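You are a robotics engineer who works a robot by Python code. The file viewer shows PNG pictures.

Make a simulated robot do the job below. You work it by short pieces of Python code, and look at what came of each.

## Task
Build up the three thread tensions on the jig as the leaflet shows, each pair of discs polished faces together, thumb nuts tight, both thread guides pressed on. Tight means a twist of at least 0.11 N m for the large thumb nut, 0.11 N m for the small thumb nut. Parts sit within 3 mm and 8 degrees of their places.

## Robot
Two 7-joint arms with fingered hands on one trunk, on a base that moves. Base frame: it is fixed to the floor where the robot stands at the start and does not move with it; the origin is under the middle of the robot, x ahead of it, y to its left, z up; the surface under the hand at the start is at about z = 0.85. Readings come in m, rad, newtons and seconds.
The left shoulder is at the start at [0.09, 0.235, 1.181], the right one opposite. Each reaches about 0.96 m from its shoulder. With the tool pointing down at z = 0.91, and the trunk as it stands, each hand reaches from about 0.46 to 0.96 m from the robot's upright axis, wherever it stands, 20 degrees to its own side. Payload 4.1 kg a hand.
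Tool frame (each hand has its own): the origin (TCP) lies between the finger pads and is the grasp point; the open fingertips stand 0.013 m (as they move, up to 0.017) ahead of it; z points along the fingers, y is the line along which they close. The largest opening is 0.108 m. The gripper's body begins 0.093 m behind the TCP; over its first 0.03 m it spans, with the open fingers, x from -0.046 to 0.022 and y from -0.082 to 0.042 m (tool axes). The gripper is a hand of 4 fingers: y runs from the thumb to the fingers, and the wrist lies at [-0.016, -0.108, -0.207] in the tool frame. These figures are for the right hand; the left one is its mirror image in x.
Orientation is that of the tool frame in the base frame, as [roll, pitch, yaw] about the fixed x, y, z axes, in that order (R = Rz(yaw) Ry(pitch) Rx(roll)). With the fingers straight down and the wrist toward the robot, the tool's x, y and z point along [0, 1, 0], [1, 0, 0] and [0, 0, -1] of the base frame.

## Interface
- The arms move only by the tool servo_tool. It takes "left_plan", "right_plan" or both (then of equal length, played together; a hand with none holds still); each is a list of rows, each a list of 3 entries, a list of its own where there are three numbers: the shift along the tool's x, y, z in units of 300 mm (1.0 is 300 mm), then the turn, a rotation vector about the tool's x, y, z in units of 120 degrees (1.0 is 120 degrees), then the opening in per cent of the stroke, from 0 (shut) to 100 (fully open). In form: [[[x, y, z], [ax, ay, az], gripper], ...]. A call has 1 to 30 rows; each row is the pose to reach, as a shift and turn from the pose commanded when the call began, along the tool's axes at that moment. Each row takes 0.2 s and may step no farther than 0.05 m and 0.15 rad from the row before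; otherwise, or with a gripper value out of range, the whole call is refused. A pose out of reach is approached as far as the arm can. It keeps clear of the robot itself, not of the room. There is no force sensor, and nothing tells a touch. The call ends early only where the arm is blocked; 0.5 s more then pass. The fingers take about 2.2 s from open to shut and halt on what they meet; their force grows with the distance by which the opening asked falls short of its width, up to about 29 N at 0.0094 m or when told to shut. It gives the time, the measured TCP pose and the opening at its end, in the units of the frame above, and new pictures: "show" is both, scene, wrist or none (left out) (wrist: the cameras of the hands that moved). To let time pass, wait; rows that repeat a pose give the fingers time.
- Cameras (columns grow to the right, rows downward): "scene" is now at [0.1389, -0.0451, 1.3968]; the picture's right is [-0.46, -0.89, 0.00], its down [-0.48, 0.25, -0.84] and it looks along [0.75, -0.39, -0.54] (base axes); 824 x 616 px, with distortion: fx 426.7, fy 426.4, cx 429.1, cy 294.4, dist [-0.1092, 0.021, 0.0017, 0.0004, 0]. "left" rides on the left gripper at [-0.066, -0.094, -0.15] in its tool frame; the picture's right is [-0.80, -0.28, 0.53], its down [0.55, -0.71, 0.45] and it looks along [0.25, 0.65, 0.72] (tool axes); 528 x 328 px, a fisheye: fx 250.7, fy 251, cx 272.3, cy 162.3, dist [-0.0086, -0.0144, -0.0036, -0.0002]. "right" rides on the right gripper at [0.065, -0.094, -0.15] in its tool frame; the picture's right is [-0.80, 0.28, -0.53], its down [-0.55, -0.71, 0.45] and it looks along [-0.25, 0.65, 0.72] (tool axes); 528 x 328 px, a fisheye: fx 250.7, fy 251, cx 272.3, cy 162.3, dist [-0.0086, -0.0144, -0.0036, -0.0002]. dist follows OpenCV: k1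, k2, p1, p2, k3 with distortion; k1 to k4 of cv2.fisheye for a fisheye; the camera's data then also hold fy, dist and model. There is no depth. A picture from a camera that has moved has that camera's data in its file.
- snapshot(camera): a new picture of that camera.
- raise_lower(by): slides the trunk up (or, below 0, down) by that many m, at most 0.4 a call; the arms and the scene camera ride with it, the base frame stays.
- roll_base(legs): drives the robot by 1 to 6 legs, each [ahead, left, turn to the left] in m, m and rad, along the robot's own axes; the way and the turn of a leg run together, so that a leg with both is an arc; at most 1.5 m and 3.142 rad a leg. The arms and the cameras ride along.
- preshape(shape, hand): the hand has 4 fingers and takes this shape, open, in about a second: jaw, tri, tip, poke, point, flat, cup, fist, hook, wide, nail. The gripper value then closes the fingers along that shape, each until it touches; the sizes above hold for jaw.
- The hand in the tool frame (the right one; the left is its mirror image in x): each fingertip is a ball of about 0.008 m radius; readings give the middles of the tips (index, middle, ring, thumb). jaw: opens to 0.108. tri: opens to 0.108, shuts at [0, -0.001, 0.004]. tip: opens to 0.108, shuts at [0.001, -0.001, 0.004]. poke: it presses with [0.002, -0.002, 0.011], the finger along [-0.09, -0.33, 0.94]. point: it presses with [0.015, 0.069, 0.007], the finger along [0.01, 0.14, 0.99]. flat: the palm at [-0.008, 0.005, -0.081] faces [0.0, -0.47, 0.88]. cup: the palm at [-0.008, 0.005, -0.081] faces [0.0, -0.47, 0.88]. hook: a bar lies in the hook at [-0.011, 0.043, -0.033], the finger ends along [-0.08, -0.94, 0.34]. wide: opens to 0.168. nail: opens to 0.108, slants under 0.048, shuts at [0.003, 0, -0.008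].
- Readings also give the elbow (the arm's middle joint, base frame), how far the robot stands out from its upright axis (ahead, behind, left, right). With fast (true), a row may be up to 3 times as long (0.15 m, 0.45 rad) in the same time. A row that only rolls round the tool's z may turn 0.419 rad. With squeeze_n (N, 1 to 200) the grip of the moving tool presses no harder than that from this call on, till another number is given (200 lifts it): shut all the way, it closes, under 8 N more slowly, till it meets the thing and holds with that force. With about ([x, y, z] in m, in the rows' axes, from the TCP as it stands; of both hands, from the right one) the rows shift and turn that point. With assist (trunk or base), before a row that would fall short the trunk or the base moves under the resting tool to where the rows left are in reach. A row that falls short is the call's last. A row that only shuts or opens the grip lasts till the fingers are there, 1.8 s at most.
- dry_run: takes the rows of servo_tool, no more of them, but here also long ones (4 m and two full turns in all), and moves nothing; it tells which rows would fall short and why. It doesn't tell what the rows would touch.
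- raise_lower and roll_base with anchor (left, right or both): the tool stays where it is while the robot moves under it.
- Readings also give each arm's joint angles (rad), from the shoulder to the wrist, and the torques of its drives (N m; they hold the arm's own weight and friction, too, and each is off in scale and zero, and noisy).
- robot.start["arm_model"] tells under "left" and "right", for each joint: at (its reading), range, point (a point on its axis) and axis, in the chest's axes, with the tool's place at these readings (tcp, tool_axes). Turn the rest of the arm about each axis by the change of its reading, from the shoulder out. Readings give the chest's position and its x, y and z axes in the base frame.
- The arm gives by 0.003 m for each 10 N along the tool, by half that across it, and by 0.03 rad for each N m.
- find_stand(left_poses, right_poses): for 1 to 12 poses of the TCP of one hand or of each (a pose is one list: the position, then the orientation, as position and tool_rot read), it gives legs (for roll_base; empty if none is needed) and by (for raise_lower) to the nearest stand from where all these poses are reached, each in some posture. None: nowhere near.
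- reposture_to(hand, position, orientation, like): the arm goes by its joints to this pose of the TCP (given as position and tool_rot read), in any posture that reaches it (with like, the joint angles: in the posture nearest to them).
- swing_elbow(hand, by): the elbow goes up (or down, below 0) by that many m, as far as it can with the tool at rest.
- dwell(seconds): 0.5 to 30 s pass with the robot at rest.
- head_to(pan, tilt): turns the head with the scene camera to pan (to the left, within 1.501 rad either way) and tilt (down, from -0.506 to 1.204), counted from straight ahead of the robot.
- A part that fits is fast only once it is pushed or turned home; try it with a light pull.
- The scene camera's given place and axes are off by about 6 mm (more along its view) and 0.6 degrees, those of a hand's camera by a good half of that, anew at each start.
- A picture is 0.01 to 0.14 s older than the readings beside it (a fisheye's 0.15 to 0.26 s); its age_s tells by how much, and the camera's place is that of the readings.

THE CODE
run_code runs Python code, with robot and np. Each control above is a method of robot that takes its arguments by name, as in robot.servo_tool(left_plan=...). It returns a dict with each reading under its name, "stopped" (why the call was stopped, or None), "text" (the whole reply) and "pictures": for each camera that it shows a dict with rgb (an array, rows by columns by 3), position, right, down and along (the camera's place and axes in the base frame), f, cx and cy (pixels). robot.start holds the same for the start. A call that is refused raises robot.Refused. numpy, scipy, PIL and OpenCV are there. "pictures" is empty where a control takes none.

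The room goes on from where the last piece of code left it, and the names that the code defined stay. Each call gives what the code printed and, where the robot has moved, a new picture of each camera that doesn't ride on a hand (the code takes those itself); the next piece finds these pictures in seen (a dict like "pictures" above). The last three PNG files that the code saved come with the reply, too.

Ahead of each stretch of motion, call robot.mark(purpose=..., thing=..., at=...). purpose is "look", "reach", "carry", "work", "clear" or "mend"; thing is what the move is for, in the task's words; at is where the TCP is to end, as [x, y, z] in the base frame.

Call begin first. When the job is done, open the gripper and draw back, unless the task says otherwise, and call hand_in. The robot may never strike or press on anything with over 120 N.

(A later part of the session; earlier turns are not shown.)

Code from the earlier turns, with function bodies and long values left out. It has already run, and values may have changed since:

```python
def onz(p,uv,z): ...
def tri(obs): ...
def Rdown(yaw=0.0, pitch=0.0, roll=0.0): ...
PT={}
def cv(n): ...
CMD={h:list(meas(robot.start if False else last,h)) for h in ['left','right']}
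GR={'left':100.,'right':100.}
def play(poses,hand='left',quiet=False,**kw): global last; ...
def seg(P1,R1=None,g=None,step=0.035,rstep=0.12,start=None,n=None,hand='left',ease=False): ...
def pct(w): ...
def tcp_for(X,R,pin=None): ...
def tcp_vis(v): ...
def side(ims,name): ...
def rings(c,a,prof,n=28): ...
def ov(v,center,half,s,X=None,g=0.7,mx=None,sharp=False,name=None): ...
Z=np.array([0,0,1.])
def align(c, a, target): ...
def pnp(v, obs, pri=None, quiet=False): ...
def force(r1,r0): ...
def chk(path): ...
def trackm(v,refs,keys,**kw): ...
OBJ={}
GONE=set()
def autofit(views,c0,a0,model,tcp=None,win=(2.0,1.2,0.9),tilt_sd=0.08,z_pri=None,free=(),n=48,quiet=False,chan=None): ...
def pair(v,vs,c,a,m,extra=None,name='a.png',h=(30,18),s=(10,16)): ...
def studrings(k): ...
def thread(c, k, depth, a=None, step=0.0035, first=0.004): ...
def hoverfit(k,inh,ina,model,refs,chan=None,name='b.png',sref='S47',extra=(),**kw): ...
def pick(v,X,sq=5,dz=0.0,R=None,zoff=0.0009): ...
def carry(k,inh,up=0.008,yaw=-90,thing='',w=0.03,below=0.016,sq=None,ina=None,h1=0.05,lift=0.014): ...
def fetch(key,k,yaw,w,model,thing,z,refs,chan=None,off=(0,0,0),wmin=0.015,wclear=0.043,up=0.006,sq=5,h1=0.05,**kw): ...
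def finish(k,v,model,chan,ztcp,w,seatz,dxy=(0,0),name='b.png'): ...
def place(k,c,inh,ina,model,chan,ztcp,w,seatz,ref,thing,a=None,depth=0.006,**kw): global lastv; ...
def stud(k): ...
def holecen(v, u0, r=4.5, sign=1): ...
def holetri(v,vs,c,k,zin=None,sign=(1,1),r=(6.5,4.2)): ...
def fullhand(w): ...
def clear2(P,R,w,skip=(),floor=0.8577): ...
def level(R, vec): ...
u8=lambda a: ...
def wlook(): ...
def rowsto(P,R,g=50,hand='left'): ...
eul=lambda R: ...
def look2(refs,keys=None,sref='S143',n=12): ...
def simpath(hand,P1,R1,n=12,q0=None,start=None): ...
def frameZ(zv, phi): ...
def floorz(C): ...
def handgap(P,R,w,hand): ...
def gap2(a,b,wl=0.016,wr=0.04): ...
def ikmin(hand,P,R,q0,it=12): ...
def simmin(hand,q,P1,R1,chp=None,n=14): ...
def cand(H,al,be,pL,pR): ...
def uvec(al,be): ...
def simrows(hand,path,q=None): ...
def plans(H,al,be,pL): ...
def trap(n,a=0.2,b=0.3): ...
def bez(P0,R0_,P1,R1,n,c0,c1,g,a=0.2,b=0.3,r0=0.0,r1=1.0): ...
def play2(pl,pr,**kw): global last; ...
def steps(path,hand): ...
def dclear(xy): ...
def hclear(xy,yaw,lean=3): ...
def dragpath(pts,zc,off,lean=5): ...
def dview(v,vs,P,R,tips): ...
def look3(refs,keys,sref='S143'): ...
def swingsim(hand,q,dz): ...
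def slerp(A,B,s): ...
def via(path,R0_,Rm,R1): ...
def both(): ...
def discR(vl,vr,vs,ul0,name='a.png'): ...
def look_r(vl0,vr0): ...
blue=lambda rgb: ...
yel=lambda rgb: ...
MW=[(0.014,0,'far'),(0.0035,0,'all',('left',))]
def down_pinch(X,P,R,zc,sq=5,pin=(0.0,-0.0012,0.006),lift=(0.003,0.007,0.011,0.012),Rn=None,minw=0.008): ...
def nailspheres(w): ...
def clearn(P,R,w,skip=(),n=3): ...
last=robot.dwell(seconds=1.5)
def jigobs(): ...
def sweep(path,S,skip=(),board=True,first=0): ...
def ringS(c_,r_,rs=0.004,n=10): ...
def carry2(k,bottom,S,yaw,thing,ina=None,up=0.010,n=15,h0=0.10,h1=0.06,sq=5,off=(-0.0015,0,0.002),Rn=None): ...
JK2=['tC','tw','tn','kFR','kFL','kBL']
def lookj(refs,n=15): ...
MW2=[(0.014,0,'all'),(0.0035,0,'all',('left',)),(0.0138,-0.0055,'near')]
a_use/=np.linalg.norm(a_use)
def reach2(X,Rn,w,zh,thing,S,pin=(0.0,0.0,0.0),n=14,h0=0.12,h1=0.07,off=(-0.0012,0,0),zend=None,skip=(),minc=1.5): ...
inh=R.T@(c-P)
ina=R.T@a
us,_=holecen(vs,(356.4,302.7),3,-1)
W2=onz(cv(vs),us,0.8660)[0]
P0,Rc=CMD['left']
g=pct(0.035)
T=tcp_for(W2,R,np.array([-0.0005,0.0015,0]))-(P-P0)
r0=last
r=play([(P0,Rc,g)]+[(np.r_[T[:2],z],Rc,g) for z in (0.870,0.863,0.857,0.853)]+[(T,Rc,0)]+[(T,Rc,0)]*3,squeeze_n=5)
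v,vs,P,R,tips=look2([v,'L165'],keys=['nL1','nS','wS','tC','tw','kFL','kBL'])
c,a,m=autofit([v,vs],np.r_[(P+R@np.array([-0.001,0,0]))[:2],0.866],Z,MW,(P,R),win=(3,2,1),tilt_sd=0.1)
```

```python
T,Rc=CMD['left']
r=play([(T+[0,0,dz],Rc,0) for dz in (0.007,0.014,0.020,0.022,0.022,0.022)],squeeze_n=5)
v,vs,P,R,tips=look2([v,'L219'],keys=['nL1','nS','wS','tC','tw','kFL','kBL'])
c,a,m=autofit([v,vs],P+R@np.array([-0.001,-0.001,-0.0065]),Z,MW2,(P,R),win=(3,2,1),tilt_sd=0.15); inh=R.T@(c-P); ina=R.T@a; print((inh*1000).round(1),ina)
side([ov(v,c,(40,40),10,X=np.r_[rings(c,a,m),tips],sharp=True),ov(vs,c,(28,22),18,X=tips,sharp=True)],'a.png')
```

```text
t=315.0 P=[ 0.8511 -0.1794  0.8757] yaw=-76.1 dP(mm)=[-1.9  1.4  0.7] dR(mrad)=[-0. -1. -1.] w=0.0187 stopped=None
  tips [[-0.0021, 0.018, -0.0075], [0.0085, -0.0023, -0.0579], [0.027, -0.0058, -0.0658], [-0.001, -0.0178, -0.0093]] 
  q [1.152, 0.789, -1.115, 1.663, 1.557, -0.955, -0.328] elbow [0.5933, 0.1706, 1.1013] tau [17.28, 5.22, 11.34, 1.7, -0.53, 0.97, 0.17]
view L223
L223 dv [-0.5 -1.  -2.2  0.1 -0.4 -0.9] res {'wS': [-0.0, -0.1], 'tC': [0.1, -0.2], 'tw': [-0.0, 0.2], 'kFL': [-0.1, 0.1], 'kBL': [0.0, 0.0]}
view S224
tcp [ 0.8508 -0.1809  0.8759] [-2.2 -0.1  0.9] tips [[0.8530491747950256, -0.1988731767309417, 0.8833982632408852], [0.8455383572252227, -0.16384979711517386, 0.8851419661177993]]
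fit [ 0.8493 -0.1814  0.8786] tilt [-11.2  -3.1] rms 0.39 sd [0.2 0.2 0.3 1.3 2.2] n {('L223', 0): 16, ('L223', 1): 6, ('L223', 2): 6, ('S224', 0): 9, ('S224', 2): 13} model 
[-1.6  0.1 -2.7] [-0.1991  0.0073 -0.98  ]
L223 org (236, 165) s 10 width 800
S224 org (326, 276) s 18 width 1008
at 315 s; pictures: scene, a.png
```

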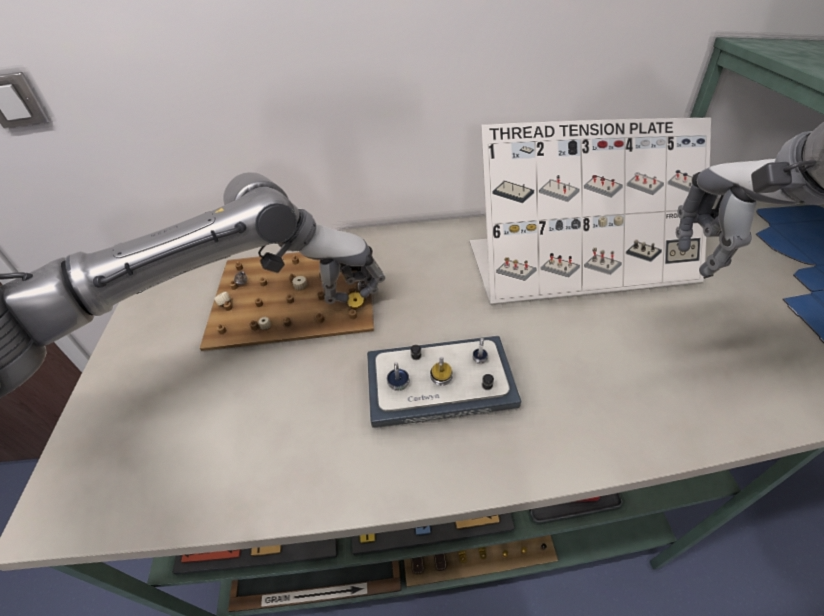

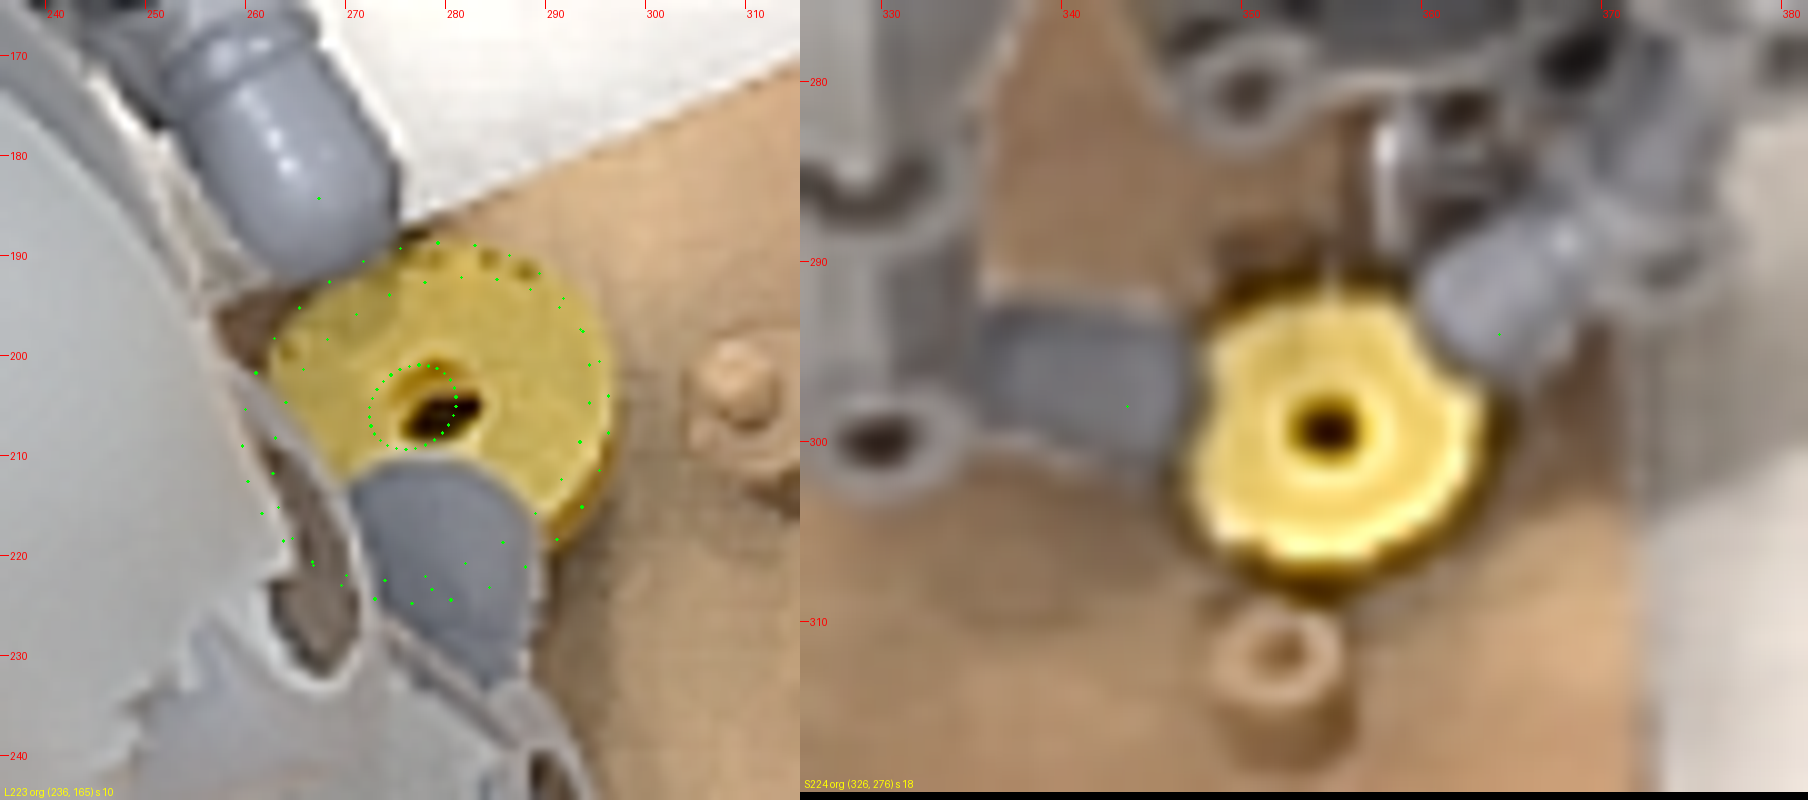

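```python
us,_=holecen(vs,(354.7,299.3),3,-1); h,e=tri([(cv(v),np.array([278.6,204.8])),(cv(vs),us)]); print((R.T@(h-P)*1000).round(1),e)
a0=R@np.array([-0.35,0,-0.93])
c,a,m=autofit([v,vs],h,a0,[(0.014,0,'all'),(0.0035,0,'all',('left',))],(P,R),win=(1.5,1.0,0.8),tilt_sd=0.3); inh=R.T@(c-P); ina=R.T@a; print((inh*1000).round(1),ina)
pair(v,vs,c,a,m+[(0.014,-0.0055)],h=(36,22),s=(10,16),name='a.png')
```

```text
[-2.8  0.1 -1.9] [array([0.01, 0.01]), array([ 0.  , -0.01])]
fit [ 0.8479 -0.1817  0.8779] tilt [-22.   -7.9] rms 0.27 sd [0.2 0.2 0.3 1.2 1.2] n {('L223', 0): 25, ('L223', 1): 14, ('S224', 0): 19} model 
[-3.   0.1 -2.1] [-0.3902  0.036  -0.92  ]
L223 org (242, 168) s 10 width 720
S224 org (332, 277) s 16 width 704
at 315 s; pictures: a.png
```

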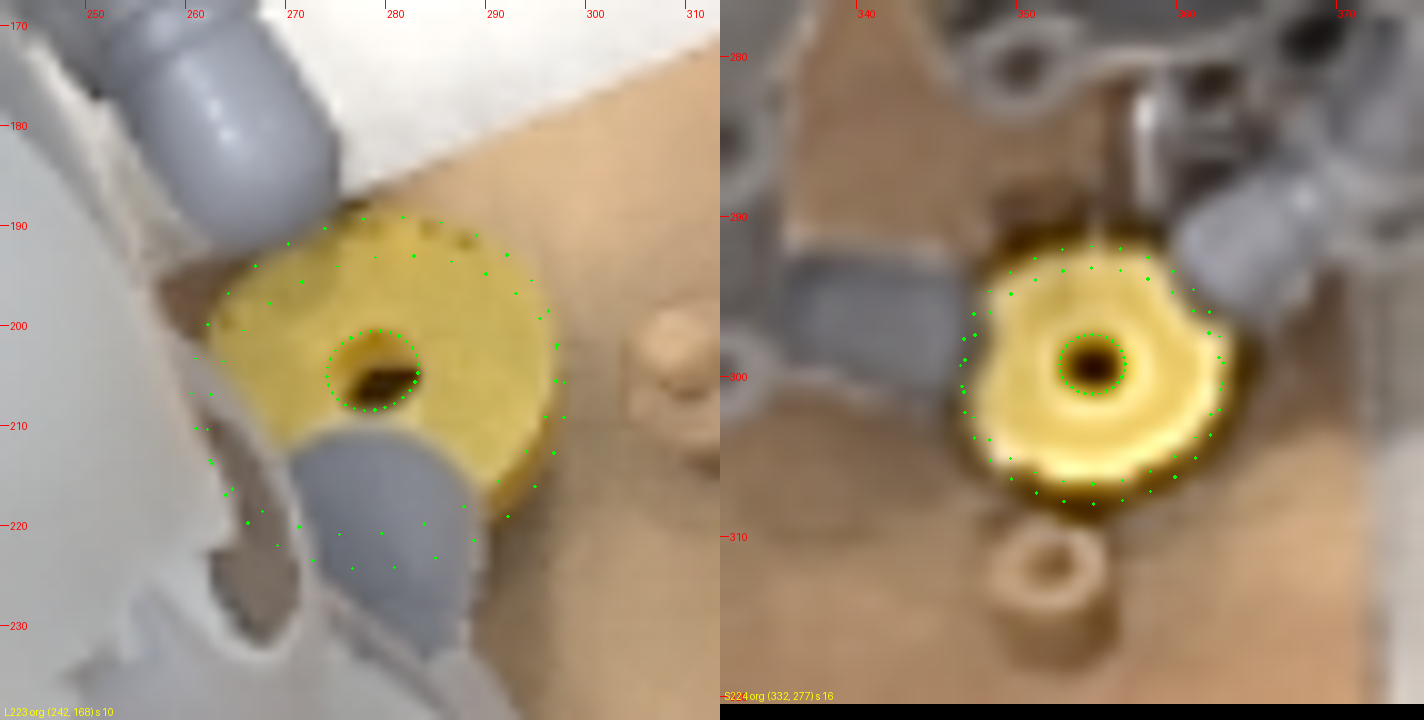

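```python
Sw=np.r_[nailspheres(0.019),ringS(inh+[0,0,0.004],0.014,0.005)]
r=carry2('s1',inh-ina*0.0073,Sw,-70,'large washer',ina=ina,n=15,h0=0.11,h1=0.05,off=(-0.002,0.0004,0.0005))
v,vs,P,R=lookj(['L211','L90','L78','L31'])
c,a,m=autofit([v,vs],P+R@inh,R@ina,MW2,(P,R),tilt_sd=0.15); print('off',((c-stud('s1'))*1000).round(1),'inh',(R.T@(c-P)*1000).round(1))
pair(v,vs,c,a,m,studrings('s1'),h=(36,22),s=(10,16),name='a.png')
```

```text
[('s1', 5.8), ('pin04', 8.4), ('peg04', 8.8), ('peg14', 14.9)] (0.025, 0.048) [0.   0.4  0.41 1.1 ]
16 every row is in reach
t=318.4 P=[ 0.6725 -0.247   0.9372] yaw=-69.5 dP(mm)=[-0.8 -0.7  0.7] dR(mrad)=[-2.  4.  1.] w=0.0177 stopped=None
  tips [[-0.0021, 0.018, -0.0075], [0.0085, -0.0023, -0.0579], [0.0272, -0.005, -0.0675], [-0.0009, -0.0172, -0.0085]] 
  q [1.112, 0.892, -1.077, 2.126, 1.637, -0.906, 0.251] elbow [0.5699, 0.2055, 1.1097] tau [13.5, 4.75, 11.91, 1.41, -0.43, 1.24, 0.14]
view L225
L225 dv [-1.3  0.4  0.1 -0.4 -0.  -0.1] res {'tw': [0.1, 0.3], 'tn': [0.2, 0.3], 'tC': [0.1, 0.0], 'kFR': [-1.3, -0.5], 'kFL': [0.0, 0.1], 'kBL': [-0.0, -1.1]}
view S226
tcp [ 0.6716 -0.2469  0.9381] [-1.7 -0.6  1.5]
fit [ 0.6688 -0.2481  0.9387] tilt [-4.2 11.3] rms 0.38 sd [0.1 0.1 0.2 1.1 1.8] n {('L225', 0): 21, ('L225', 1): 11, ('L225', 2): 9, ('S226', 0): 12, ('S226', 2): 14} model 
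off [-0.7 -1.5 15.9] inh [-3.1  0.2  0.6]
L225 org (244, 169) s 10 width 720
S226 org (374, 335) s 16 width 704
at 318 s; pictures: scene, a.png
```

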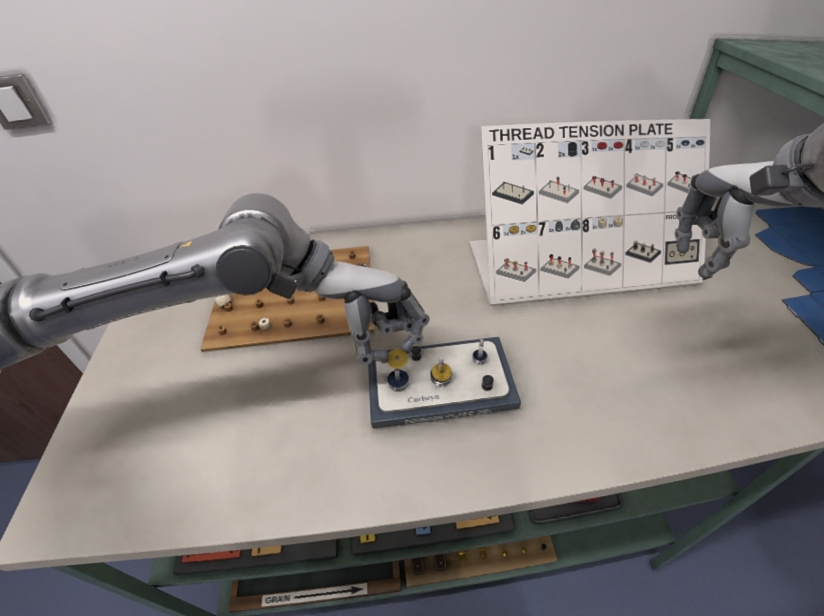

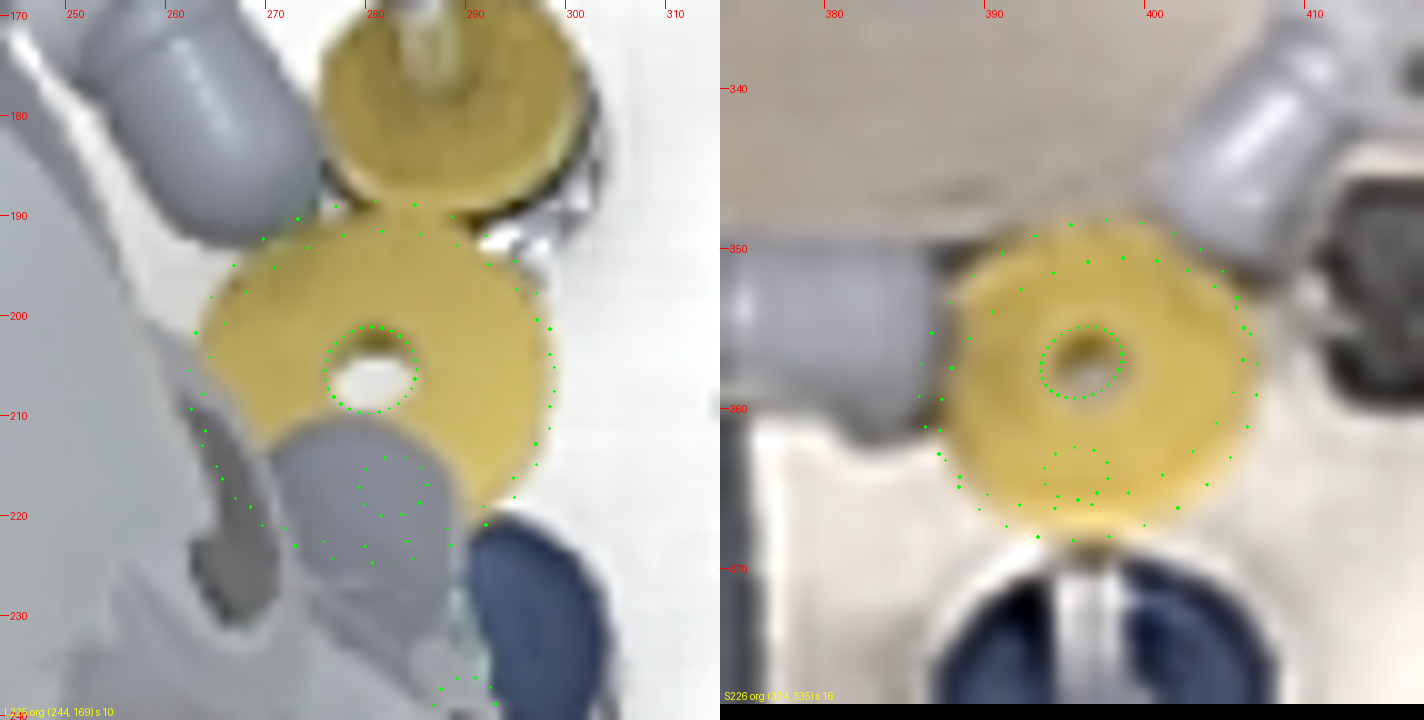

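```python
o=trackm(v,['L211','L90','L78','L31'],JK2+['p1t','p2t']); o.pop('kFR',None); pnp(v,o,pri=np.r_[[.002]*3,[.002]*3]); P,R=tcp_vis(v); print(P,(P-CMD['left'][0])*1000)
h,e=tri([(cv(v),np.array([280.6,205.5])),(cv(vs),np.array([396.4,357.2]))]); print(((h-stud('s1'))*1000).round(1),(R.T@(h-P)*1000).round(1),e)
c,a,m=autofit([v,vs],h,Z,[(0.014,0,'far'),(0.0035,0,'all',('left',))],(P,R),win=(1.5,1.0,0.8),tilt_sd=0.3); print('off',((c-stud('s1'))*1000).round(1),'inh',(R.T@(c-P)*1000).round(1))
c2,a2,m2=autofit([v,vs],h,Z,[(0.014,0,'all'),(0.0035,0,'all',('left',))],(P,R),win=(1.5,1.0,0.8),tilt_sd=0.3); print('off',((c2-stud('s1'))*1000).round(1))
side([ov(v,c,(28,28),14,X=np.r_[rings(c,a,m+[(0.014,-0.005),(0.0035,-0.005)])],sharp=True,g=1.0),ov(vs,c,(18,20),20,X=np.r_[rings(c,a,m+[(0.014,-0.005),(0.0035,-0.005)])],sharp=True,g=1.2)],'a.png')
ov(v,stud('s2'),(40,40),10,X=np.r_[studrings('s2'),studrings('s3'),studrings('s1')],name='b.png')
```

```text
L225 dv [-1.3  0.  -0.6  0.4 -0.1 -1.4] res {'tw': [-0.0, 0.2], 'tn': [0.1, 0.1], 'tC': [0.0, -0.1], 'kFL': [0.1, 0.1], 'kBL': [-0.1, -0.9]}
[ 0.6716 -0.2472  0.9374] [-1.7573 -0.9151  0.8285]
[-0.7 -1.8 15.5] [-3.1  0.2  0.3] [array([-0.15, -0.17]), array([-0.07,  0.11])]
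fit [ 0.6686 -0.2484  0.9382] tilt [-5.6  4.6] rms 0.24 sd [0.1 0.3 0.4 2.1 1.5] n {('L225', 0): 13, ('L225', 1): 12, ('S226', 0): 8} model 
off [-0.9 -1.8 15.4] inh [-3.3  0.1  0.5]
fit [ 0.6687 -0.2487  0.9376] tilt [-7.5  4.2] rms 0.29 sd [0.1 0.2 0.3 1.5 1.4] n {('L225', 0): 21, ('L225', 1): 12, ('S226', 0): 15} model 
off [-0.8 -2.1 14.8]
L225 org (252, 177) s 14 width 784
S226 org (378, 337) s 20 width 720
L225 org (243, 119) s 10 width 800
at 318 s; pictures: a.png, b.png
```

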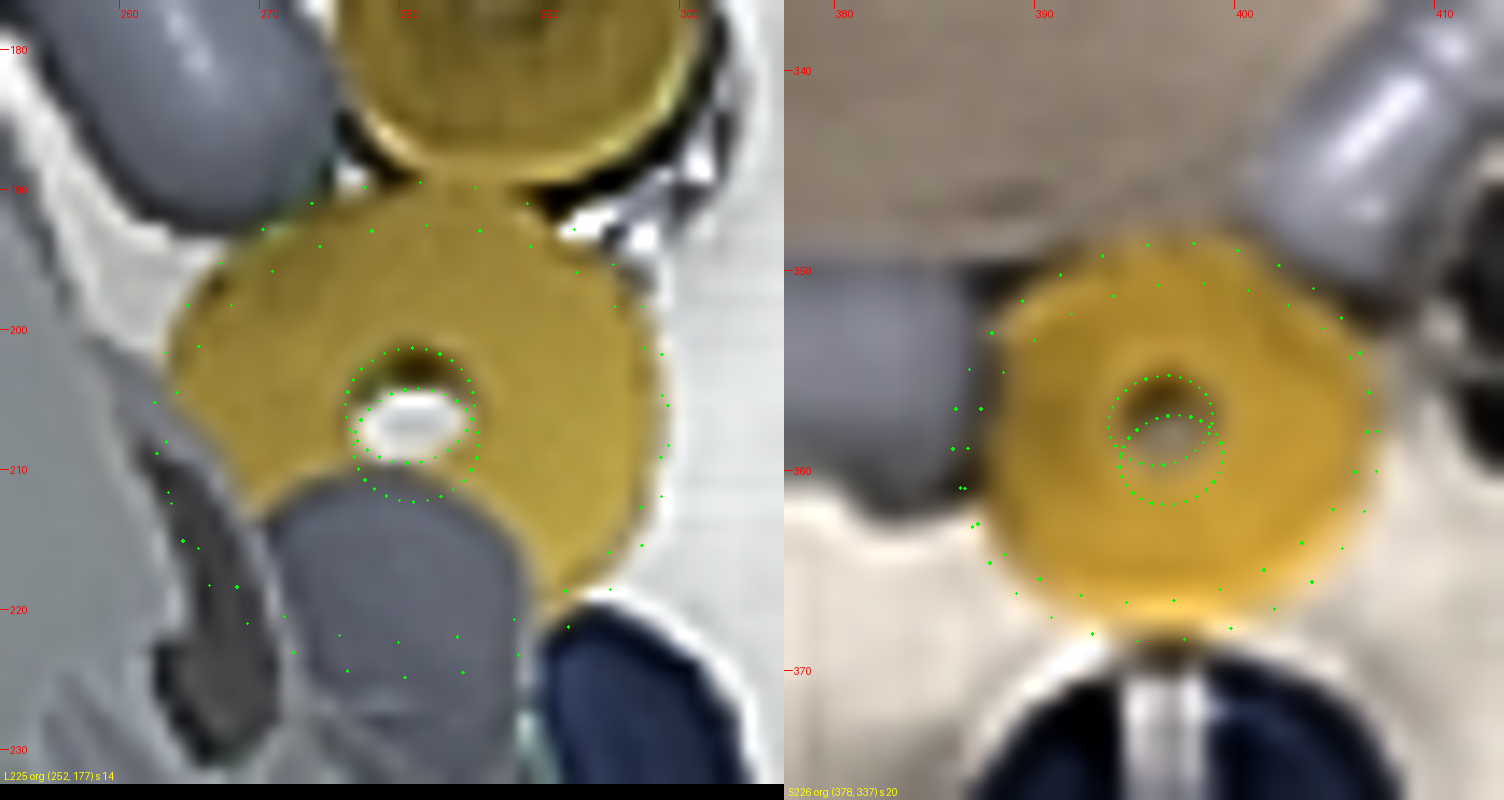

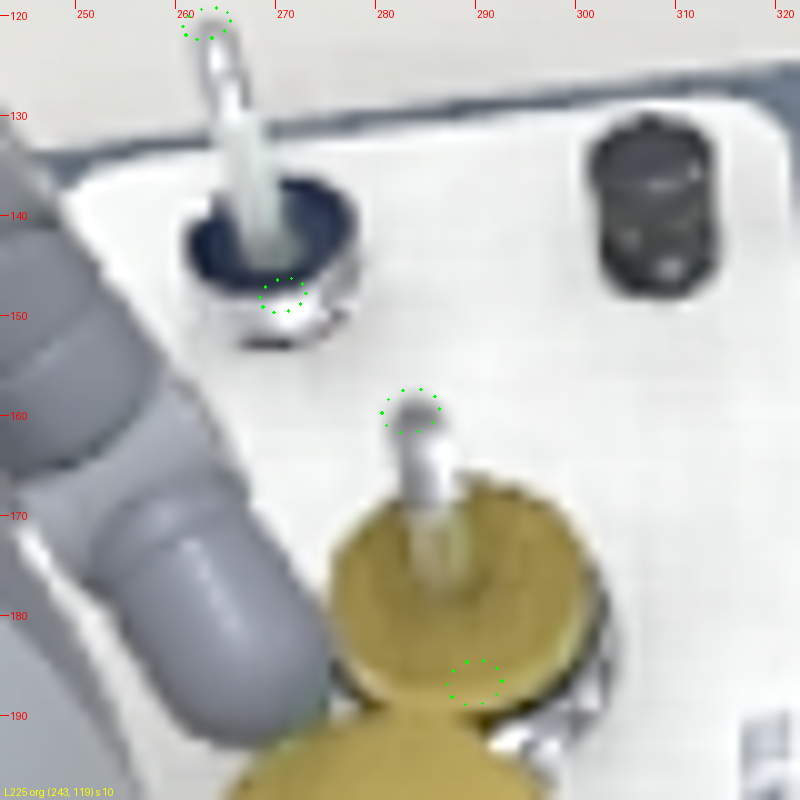

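```python
import inspect
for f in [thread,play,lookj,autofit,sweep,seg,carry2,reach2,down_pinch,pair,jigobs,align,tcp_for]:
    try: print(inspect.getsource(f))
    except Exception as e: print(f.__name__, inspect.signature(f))
print(c,a,v,vs,P,R)
try: print(a_use)
except Exception as e: print(e)
print(CMD,GR)
```

```text
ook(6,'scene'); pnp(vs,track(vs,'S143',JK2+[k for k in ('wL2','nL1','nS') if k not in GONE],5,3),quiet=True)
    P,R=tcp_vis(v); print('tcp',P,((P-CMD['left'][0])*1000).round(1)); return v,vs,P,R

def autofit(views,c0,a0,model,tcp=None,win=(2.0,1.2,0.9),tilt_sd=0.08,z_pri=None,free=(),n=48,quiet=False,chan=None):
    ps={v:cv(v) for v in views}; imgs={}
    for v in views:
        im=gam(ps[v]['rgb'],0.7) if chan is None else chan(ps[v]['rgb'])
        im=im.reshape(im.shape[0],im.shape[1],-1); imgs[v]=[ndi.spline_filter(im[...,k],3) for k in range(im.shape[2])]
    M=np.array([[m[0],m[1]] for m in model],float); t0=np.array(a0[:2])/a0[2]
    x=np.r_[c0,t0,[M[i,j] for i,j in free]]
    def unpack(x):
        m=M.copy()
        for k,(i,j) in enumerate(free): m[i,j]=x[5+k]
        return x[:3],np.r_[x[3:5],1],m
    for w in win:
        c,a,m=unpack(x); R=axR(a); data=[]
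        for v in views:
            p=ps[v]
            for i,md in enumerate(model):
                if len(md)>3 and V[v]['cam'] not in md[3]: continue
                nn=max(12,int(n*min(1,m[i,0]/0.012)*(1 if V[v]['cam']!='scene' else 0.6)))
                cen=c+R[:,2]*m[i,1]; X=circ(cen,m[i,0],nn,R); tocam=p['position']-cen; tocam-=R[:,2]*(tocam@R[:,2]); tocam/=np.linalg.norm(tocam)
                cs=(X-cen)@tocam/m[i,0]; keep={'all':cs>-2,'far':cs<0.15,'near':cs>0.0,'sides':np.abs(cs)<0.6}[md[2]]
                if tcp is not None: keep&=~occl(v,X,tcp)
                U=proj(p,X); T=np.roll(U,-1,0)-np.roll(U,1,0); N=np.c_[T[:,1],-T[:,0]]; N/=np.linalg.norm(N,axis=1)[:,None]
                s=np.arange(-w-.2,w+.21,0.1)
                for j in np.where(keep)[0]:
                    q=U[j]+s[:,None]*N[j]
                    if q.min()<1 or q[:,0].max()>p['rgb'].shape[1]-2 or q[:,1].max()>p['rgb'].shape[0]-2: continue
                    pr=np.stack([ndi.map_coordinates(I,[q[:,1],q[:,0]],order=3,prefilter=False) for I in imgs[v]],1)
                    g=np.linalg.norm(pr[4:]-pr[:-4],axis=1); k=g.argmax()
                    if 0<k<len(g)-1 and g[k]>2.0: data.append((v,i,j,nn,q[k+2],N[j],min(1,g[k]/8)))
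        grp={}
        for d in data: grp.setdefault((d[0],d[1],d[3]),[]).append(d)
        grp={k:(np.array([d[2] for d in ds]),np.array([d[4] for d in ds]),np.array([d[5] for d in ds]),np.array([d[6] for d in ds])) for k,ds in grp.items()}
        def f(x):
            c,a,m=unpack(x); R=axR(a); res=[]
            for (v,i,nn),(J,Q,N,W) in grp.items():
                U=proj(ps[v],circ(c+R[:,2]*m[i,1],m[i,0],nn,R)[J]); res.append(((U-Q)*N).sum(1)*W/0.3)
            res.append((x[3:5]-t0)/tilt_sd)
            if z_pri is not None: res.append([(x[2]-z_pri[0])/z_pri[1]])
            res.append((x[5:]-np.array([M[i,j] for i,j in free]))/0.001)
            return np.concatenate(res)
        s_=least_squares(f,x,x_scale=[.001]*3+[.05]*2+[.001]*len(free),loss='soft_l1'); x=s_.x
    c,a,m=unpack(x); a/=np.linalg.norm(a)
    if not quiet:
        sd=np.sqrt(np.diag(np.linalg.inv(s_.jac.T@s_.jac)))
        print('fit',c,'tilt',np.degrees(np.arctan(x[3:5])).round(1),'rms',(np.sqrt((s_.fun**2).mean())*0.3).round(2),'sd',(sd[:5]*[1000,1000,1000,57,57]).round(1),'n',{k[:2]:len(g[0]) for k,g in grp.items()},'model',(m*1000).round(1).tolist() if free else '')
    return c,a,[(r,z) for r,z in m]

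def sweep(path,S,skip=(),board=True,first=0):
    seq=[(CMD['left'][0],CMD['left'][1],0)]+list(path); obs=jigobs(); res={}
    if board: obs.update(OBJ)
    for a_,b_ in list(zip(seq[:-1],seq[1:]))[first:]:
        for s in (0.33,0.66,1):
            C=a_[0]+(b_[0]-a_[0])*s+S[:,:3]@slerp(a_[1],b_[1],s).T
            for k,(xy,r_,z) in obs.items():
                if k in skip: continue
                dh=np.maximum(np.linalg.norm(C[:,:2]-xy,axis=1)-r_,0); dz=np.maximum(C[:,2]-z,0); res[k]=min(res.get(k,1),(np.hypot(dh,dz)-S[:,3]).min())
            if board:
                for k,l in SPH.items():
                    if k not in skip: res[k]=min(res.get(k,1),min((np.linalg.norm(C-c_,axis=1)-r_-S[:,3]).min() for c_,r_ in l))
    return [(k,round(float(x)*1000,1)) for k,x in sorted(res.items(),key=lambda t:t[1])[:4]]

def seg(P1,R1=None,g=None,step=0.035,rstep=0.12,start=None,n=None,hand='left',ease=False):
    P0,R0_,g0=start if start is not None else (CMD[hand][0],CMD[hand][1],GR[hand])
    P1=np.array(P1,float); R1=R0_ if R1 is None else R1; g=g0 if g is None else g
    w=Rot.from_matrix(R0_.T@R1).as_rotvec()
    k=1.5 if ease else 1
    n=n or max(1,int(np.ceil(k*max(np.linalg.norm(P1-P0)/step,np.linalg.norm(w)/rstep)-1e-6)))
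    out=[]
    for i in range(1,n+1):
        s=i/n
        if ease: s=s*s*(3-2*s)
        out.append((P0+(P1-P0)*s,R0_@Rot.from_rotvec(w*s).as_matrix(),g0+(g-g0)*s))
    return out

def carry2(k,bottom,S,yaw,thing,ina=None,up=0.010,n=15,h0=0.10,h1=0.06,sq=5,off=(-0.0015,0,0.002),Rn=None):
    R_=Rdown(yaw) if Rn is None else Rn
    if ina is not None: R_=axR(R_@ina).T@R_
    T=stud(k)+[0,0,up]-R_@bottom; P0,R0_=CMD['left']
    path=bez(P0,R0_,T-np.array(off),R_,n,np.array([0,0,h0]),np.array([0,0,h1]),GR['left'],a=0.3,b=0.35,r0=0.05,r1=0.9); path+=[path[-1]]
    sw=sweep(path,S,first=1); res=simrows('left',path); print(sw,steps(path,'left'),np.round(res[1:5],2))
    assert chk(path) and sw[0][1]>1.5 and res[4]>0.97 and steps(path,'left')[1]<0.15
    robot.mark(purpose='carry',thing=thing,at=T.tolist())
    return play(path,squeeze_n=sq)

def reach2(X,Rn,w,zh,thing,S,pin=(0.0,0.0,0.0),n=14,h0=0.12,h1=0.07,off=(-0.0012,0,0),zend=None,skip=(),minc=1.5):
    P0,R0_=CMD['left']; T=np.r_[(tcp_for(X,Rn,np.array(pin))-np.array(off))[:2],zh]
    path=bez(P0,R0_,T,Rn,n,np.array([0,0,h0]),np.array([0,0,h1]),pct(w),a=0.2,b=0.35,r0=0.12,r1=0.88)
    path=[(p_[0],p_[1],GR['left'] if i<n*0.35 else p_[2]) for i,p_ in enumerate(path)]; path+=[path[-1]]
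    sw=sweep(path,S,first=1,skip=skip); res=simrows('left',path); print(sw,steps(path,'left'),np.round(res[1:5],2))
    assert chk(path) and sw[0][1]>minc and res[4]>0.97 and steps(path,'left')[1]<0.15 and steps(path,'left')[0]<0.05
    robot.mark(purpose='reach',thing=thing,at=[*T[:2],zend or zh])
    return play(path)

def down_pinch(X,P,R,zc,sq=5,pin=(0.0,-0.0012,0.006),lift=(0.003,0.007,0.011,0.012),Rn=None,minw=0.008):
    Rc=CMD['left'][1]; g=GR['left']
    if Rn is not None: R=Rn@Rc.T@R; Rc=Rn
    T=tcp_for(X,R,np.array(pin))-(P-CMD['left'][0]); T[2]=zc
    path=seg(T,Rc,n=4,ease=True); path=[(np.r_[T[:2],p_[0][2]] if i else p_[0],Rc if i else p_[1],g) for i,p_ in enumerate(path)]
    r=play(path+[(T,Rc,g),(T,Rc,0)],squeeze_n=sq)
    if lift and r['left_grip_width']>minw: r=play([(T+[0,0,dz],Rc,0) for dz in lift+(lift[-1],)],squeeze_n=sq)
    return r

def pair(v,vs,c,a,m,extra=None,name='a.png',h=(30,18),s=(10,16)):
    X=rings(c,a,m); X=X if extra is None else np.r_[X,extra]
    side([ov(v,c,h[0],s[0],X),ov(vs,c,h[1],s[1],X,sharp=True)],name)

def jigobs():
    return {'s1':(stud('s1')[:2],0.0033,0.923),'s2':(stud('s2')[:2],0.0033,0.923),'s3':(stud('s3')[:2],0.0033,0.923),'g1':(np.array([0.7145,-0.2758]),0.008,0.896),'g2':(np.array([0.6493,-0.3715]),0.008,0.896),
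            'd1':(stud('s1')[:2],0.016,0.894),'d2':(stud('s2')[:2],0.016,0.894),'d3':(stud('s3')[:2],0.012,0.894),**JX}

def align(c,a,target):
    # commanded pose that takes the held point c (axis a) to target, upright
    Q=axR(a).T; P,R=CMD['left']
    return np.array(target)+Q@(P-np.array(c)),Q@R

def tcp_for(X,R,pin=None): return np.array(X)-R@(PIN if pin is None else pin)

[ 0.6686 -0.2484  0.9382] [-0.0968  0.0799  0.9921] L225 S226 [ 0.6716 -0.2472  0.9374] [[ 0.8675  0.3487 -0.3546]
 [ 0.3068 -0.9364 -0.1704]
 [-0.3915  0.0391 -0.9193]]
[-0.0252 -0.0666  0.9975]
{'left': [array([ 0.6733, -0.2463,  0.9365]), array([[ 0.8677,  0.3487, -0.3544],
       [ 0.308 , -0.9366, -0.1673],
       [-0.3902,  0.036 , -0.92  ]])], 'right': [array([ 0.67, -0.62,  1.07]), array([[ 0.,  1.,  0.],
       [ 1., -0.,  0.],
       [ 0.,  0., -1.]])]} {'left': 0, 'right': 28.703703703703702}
at 318 s; pictures: none, as the robot has not moved
```

```python
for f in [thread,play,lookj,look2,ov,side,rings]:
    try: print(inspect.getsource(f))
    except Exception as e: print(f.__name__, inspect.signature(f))
print(MW,MW2)
pair(v,vs,c,a,MW2,studrings('s1') if True else None)
```

```text
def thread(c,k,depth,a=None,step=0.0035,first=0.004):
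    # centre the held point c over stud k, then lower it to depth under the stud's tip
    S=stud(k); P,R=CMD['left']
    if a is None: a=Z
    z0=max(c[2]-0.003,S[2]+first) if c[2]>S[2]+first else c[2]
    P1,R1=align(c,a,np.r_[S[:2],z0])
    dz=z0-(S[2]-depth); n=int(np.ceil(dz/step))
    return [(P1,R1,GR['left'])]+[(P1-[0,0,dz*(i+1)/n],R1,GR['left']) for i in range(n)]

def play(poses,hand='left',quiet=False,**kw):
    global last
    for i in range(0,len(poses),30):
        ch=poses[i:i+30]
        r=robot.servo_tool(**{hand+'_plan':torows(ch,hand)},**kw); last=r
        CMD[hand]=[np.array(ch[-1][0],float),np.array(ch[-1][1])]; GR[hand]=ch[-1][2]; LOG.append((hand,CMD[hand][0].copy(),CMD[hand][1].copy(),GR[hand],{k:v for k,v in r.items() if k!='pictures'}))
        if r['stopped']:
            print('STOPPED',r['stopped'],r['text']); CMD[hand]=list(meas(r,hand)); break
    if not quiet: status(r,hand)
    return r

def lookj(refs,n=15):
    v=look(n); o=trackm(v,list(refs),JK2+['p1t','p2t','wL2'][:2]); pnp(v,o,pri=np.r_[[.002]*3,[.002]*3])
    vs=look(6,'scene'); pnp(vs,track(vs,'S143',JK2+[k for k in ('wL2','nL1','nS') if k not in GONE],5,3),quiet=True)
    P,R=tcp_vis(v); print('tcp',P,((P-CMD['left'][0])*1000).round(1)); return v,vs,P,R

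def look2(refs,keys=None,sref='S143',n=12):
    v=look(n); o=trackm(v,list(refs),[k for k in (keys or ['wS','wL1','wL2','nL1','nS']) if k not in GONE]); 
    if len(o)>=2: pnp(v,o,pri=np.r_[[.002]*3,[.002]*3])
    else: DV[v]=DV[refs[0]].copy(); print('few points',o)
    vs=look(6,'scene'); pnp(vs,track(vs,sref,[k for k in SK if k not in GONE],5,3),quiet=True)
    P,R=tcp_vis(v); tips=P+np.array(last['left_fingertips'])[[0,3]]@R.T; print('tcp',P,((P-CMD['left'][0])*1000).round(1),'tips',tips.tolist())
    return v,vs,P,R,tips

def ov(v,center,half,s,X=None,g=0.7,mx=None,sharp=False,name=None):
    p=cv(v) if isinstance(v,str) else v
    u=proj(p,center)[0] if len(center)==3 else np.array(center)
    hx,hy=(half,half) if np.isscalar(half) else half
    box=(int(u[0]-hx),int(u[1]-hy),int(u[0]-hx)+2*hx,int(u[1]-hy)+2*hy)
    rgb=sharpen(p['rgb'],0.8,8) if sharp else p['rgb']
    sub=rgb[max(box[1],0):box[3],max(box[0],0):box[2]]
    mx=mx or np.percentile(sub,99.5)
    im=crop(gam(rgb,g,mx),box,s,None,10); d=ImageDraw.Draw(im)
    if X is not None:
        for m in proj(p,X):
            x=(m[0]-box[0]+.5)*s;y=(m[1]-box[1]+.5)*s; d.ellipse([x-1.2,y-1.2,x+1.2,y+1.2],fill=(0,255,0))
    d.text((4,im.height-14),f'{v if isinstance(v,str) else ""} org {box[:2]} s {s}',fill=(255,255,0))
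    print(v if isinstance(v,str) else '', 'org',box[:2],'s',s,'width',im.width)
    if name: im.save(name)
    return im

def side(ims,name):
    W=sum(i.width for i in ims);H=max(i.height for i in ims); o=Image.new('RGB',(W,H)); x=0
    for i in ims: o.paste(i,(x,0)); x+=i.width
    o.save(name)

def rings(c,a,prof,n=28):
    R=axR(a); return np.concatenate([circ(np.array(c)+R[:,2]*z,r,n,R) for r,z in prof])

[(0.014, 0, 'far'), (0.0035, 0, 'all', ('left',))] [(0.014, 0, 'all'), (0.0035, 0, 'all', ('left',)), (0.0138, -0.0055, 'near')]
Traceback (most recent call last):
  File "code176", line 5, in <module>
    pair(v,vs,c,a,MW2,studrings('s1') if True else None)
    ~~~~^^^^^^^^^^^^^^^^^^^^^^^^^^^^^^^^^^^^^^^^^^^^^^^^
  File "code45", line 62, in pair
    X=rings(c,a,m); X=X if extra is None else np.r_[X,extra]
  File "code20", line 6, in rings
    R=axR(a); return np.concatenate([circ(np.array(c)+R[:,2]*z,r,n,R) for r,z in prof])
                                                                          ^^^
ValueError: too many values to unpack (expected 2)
at 318 s; pictures: none, as the robot has not moved
```

```python
m=[(x[0],x[1]) for x in MW2]
pair(v,vs,c,a,m,studrings('s1'),h=(45,24),s=(8,14))
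print(stud('s1'))
```

```text
L225 org (235, 160) s 8 width 720
S226 org (372, 333) s 14 width 672
[ 0.6695 -0.2466  0.9228]
at 318 s; pictures: a.png
```

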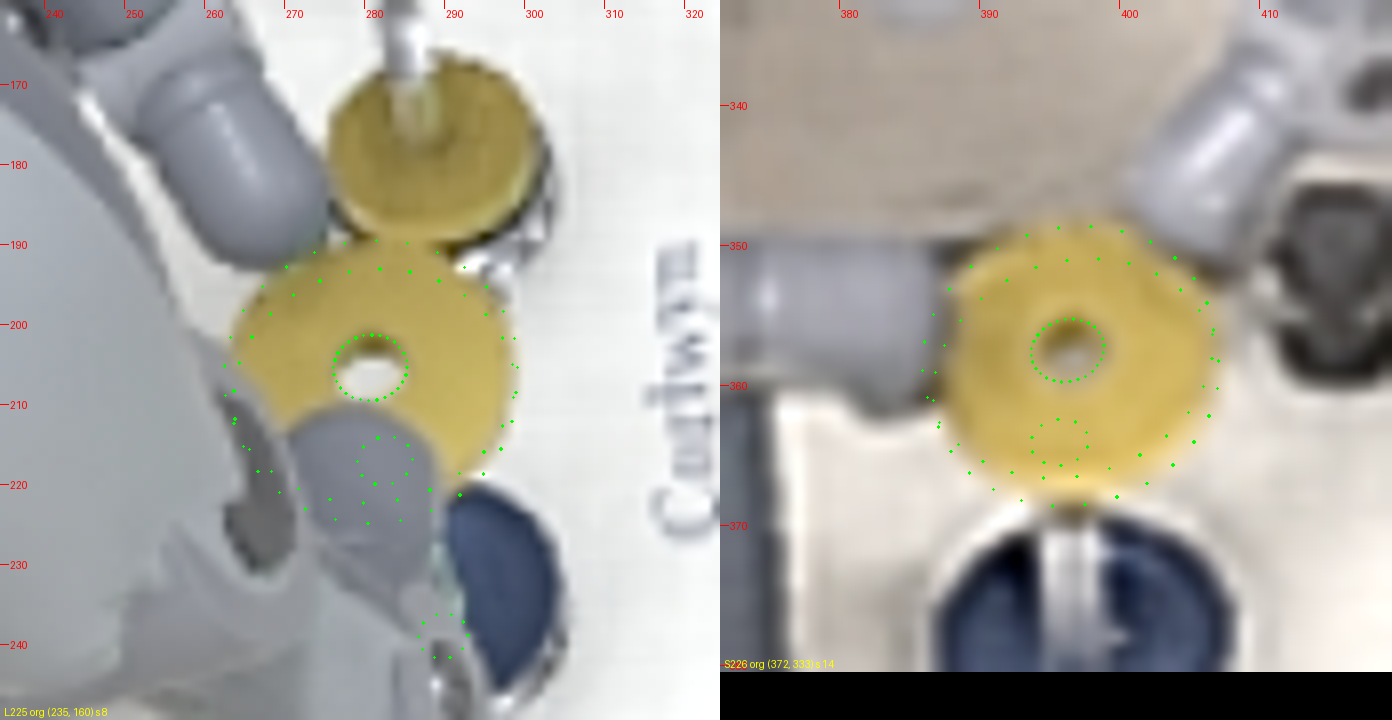

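```python
a_use=a.copy(); a_use[:2]*=0.9; a_use/=np.linalg.norm(a_use)
path=thread(c-a*0.005,'s1',0.009,a_use,step=0.0035,first=0.005)
print(steps(path,'left'),[p[0] for p in path], simrows('left',path)[1:5])
robot.mark(purpose='carry',thing='large brass washer onto left stud',at=(path[-1][0]-[0,0,0.02]).tolist())
r=play(path+[path[-1]],squeeze_n=5)
v,vs,P,R=lookj([v])
c0=stud('s1')+[0,0,-0.004]
pair(v,vs,c0,Z,m,studrings('s1'),h=(45,24),s=(8,14))
```

```text
(0.004, 0.113) [array([ 0.674 , -0.2443,  0.9333]), array([ 0.674 , -0.2443,  0.93  ]), array([ 0.674 , -0.2443,  0.9268]), array([ 0.674 , -0.2443,  0.9235]), array([ 0.674 , -0.2443,  0.9202]), array([ 0.674 , -0.2443,  0.9169])] (np.float64(1.038063966495646e-15), np.float64(0.47308853461666134), np.float64(0.4819427614068732), np.float64(1.1083355406490085))
t=320.3 P=[ 0.6733 -0.2446  0.9185] yaw=-69.3 dP(mm)=[-0.7 -0.3  1.6] dR(mrad)=[-3. -4.  5.] w=0.0002 stopped=None
  tips [[-0.0028, 0.007, -0.0073], [0.0094, -0.0045, -0.0558], [0.0272, -0.0078, -0.0645], [-0.0021, -0.0056, -0.009]] 
  q [1.143, 0.855, -1.119, 2.053, 1.7, -0.963, 0.248] elbow [0.582, 0.1931, 1.1143] tau [13.29, 3.68, 8.42, 1.08, -0.54, 0.49, 0.1]
view L227
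L227 dv [-0.1 -0.1 -1.2 -0.1  0.1  0.4] res {'tn': [0.1, -0.1], 'kFR': [-0.2, 0.0], 'kFL': [-0.2, -0.1], 'kBL': [0.1, 0.2], 'p2t': [0.2, -0.0]}
view S228
tcp [ 0.6725 -0.244   0.9192] [-1.5  0.4  2.3]
L227 org (236, 159) s 8 width 720
S228 org (372, 341) s 14 width 672
at 320 s; pictures: scene, a.png
```

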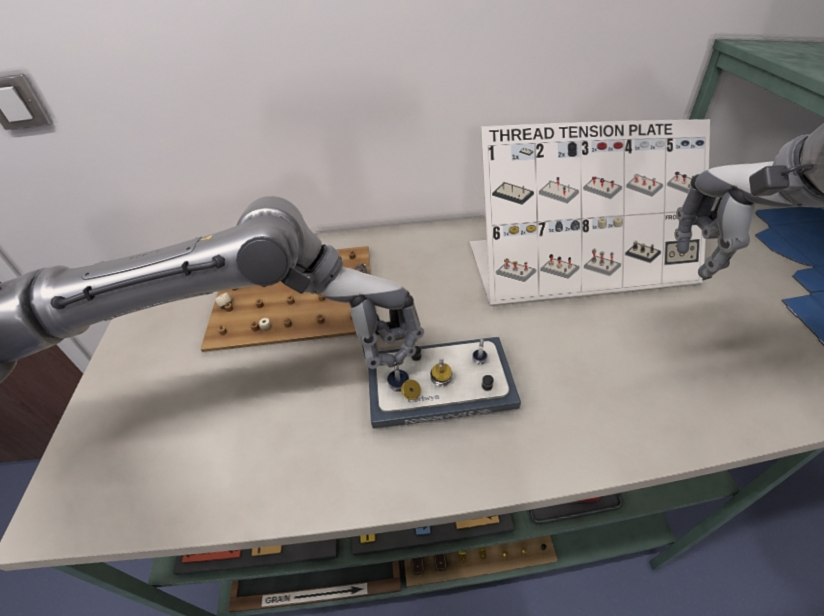

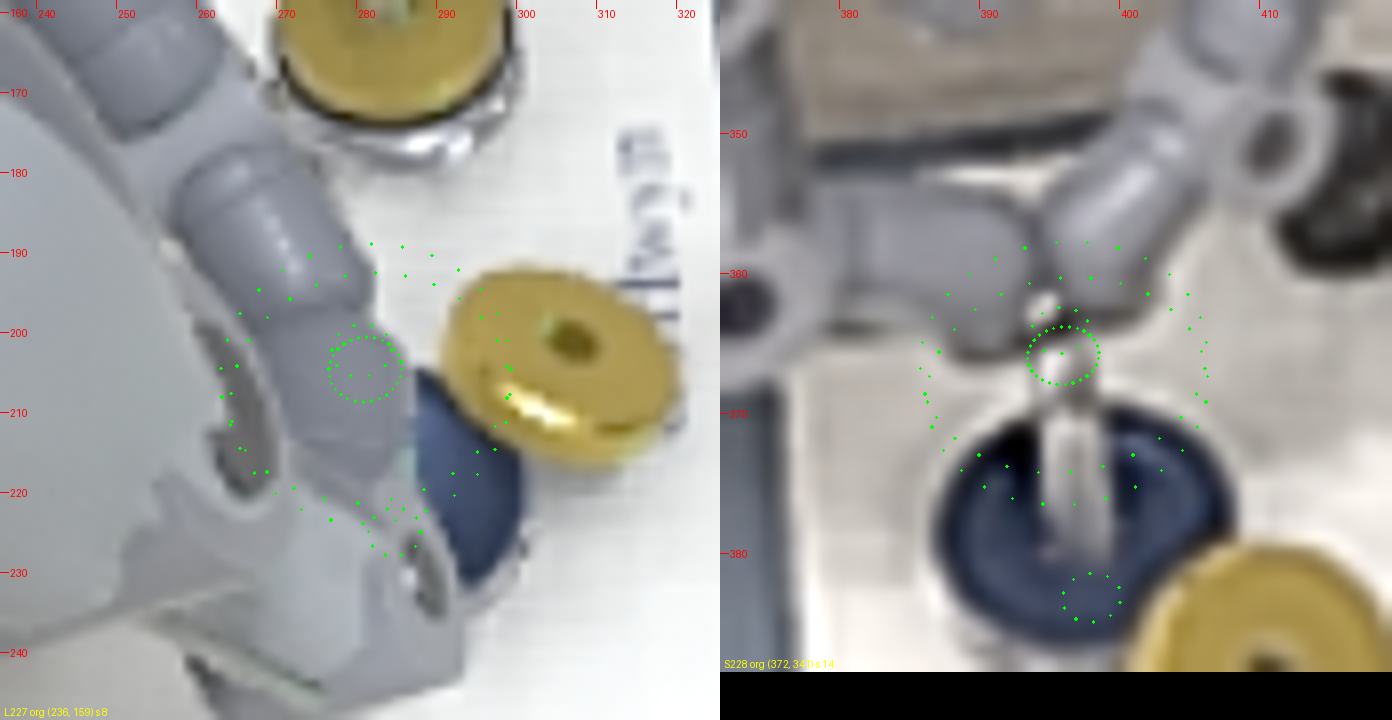

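```python
p1=cv(v);p2=cv(vs)
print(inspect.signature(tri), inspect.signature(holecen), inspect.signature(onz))
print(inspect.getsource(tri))
side([ov(v,[304,205],30,12),ov(vs,[410,388],18,20,sharp=True)],'a.png')
```

```text
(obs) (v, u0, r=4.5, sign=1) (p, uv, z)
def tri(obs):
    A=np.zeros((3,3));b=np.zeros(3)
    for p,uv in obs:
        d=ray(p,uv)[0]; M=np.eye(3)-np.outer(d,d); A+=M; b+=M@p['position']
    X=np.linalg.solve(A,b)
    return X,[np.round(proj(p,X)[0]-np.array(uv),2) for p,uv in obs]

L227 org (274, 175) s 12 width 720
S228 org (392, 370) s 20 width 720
at 320 s; pictures: a.png
```

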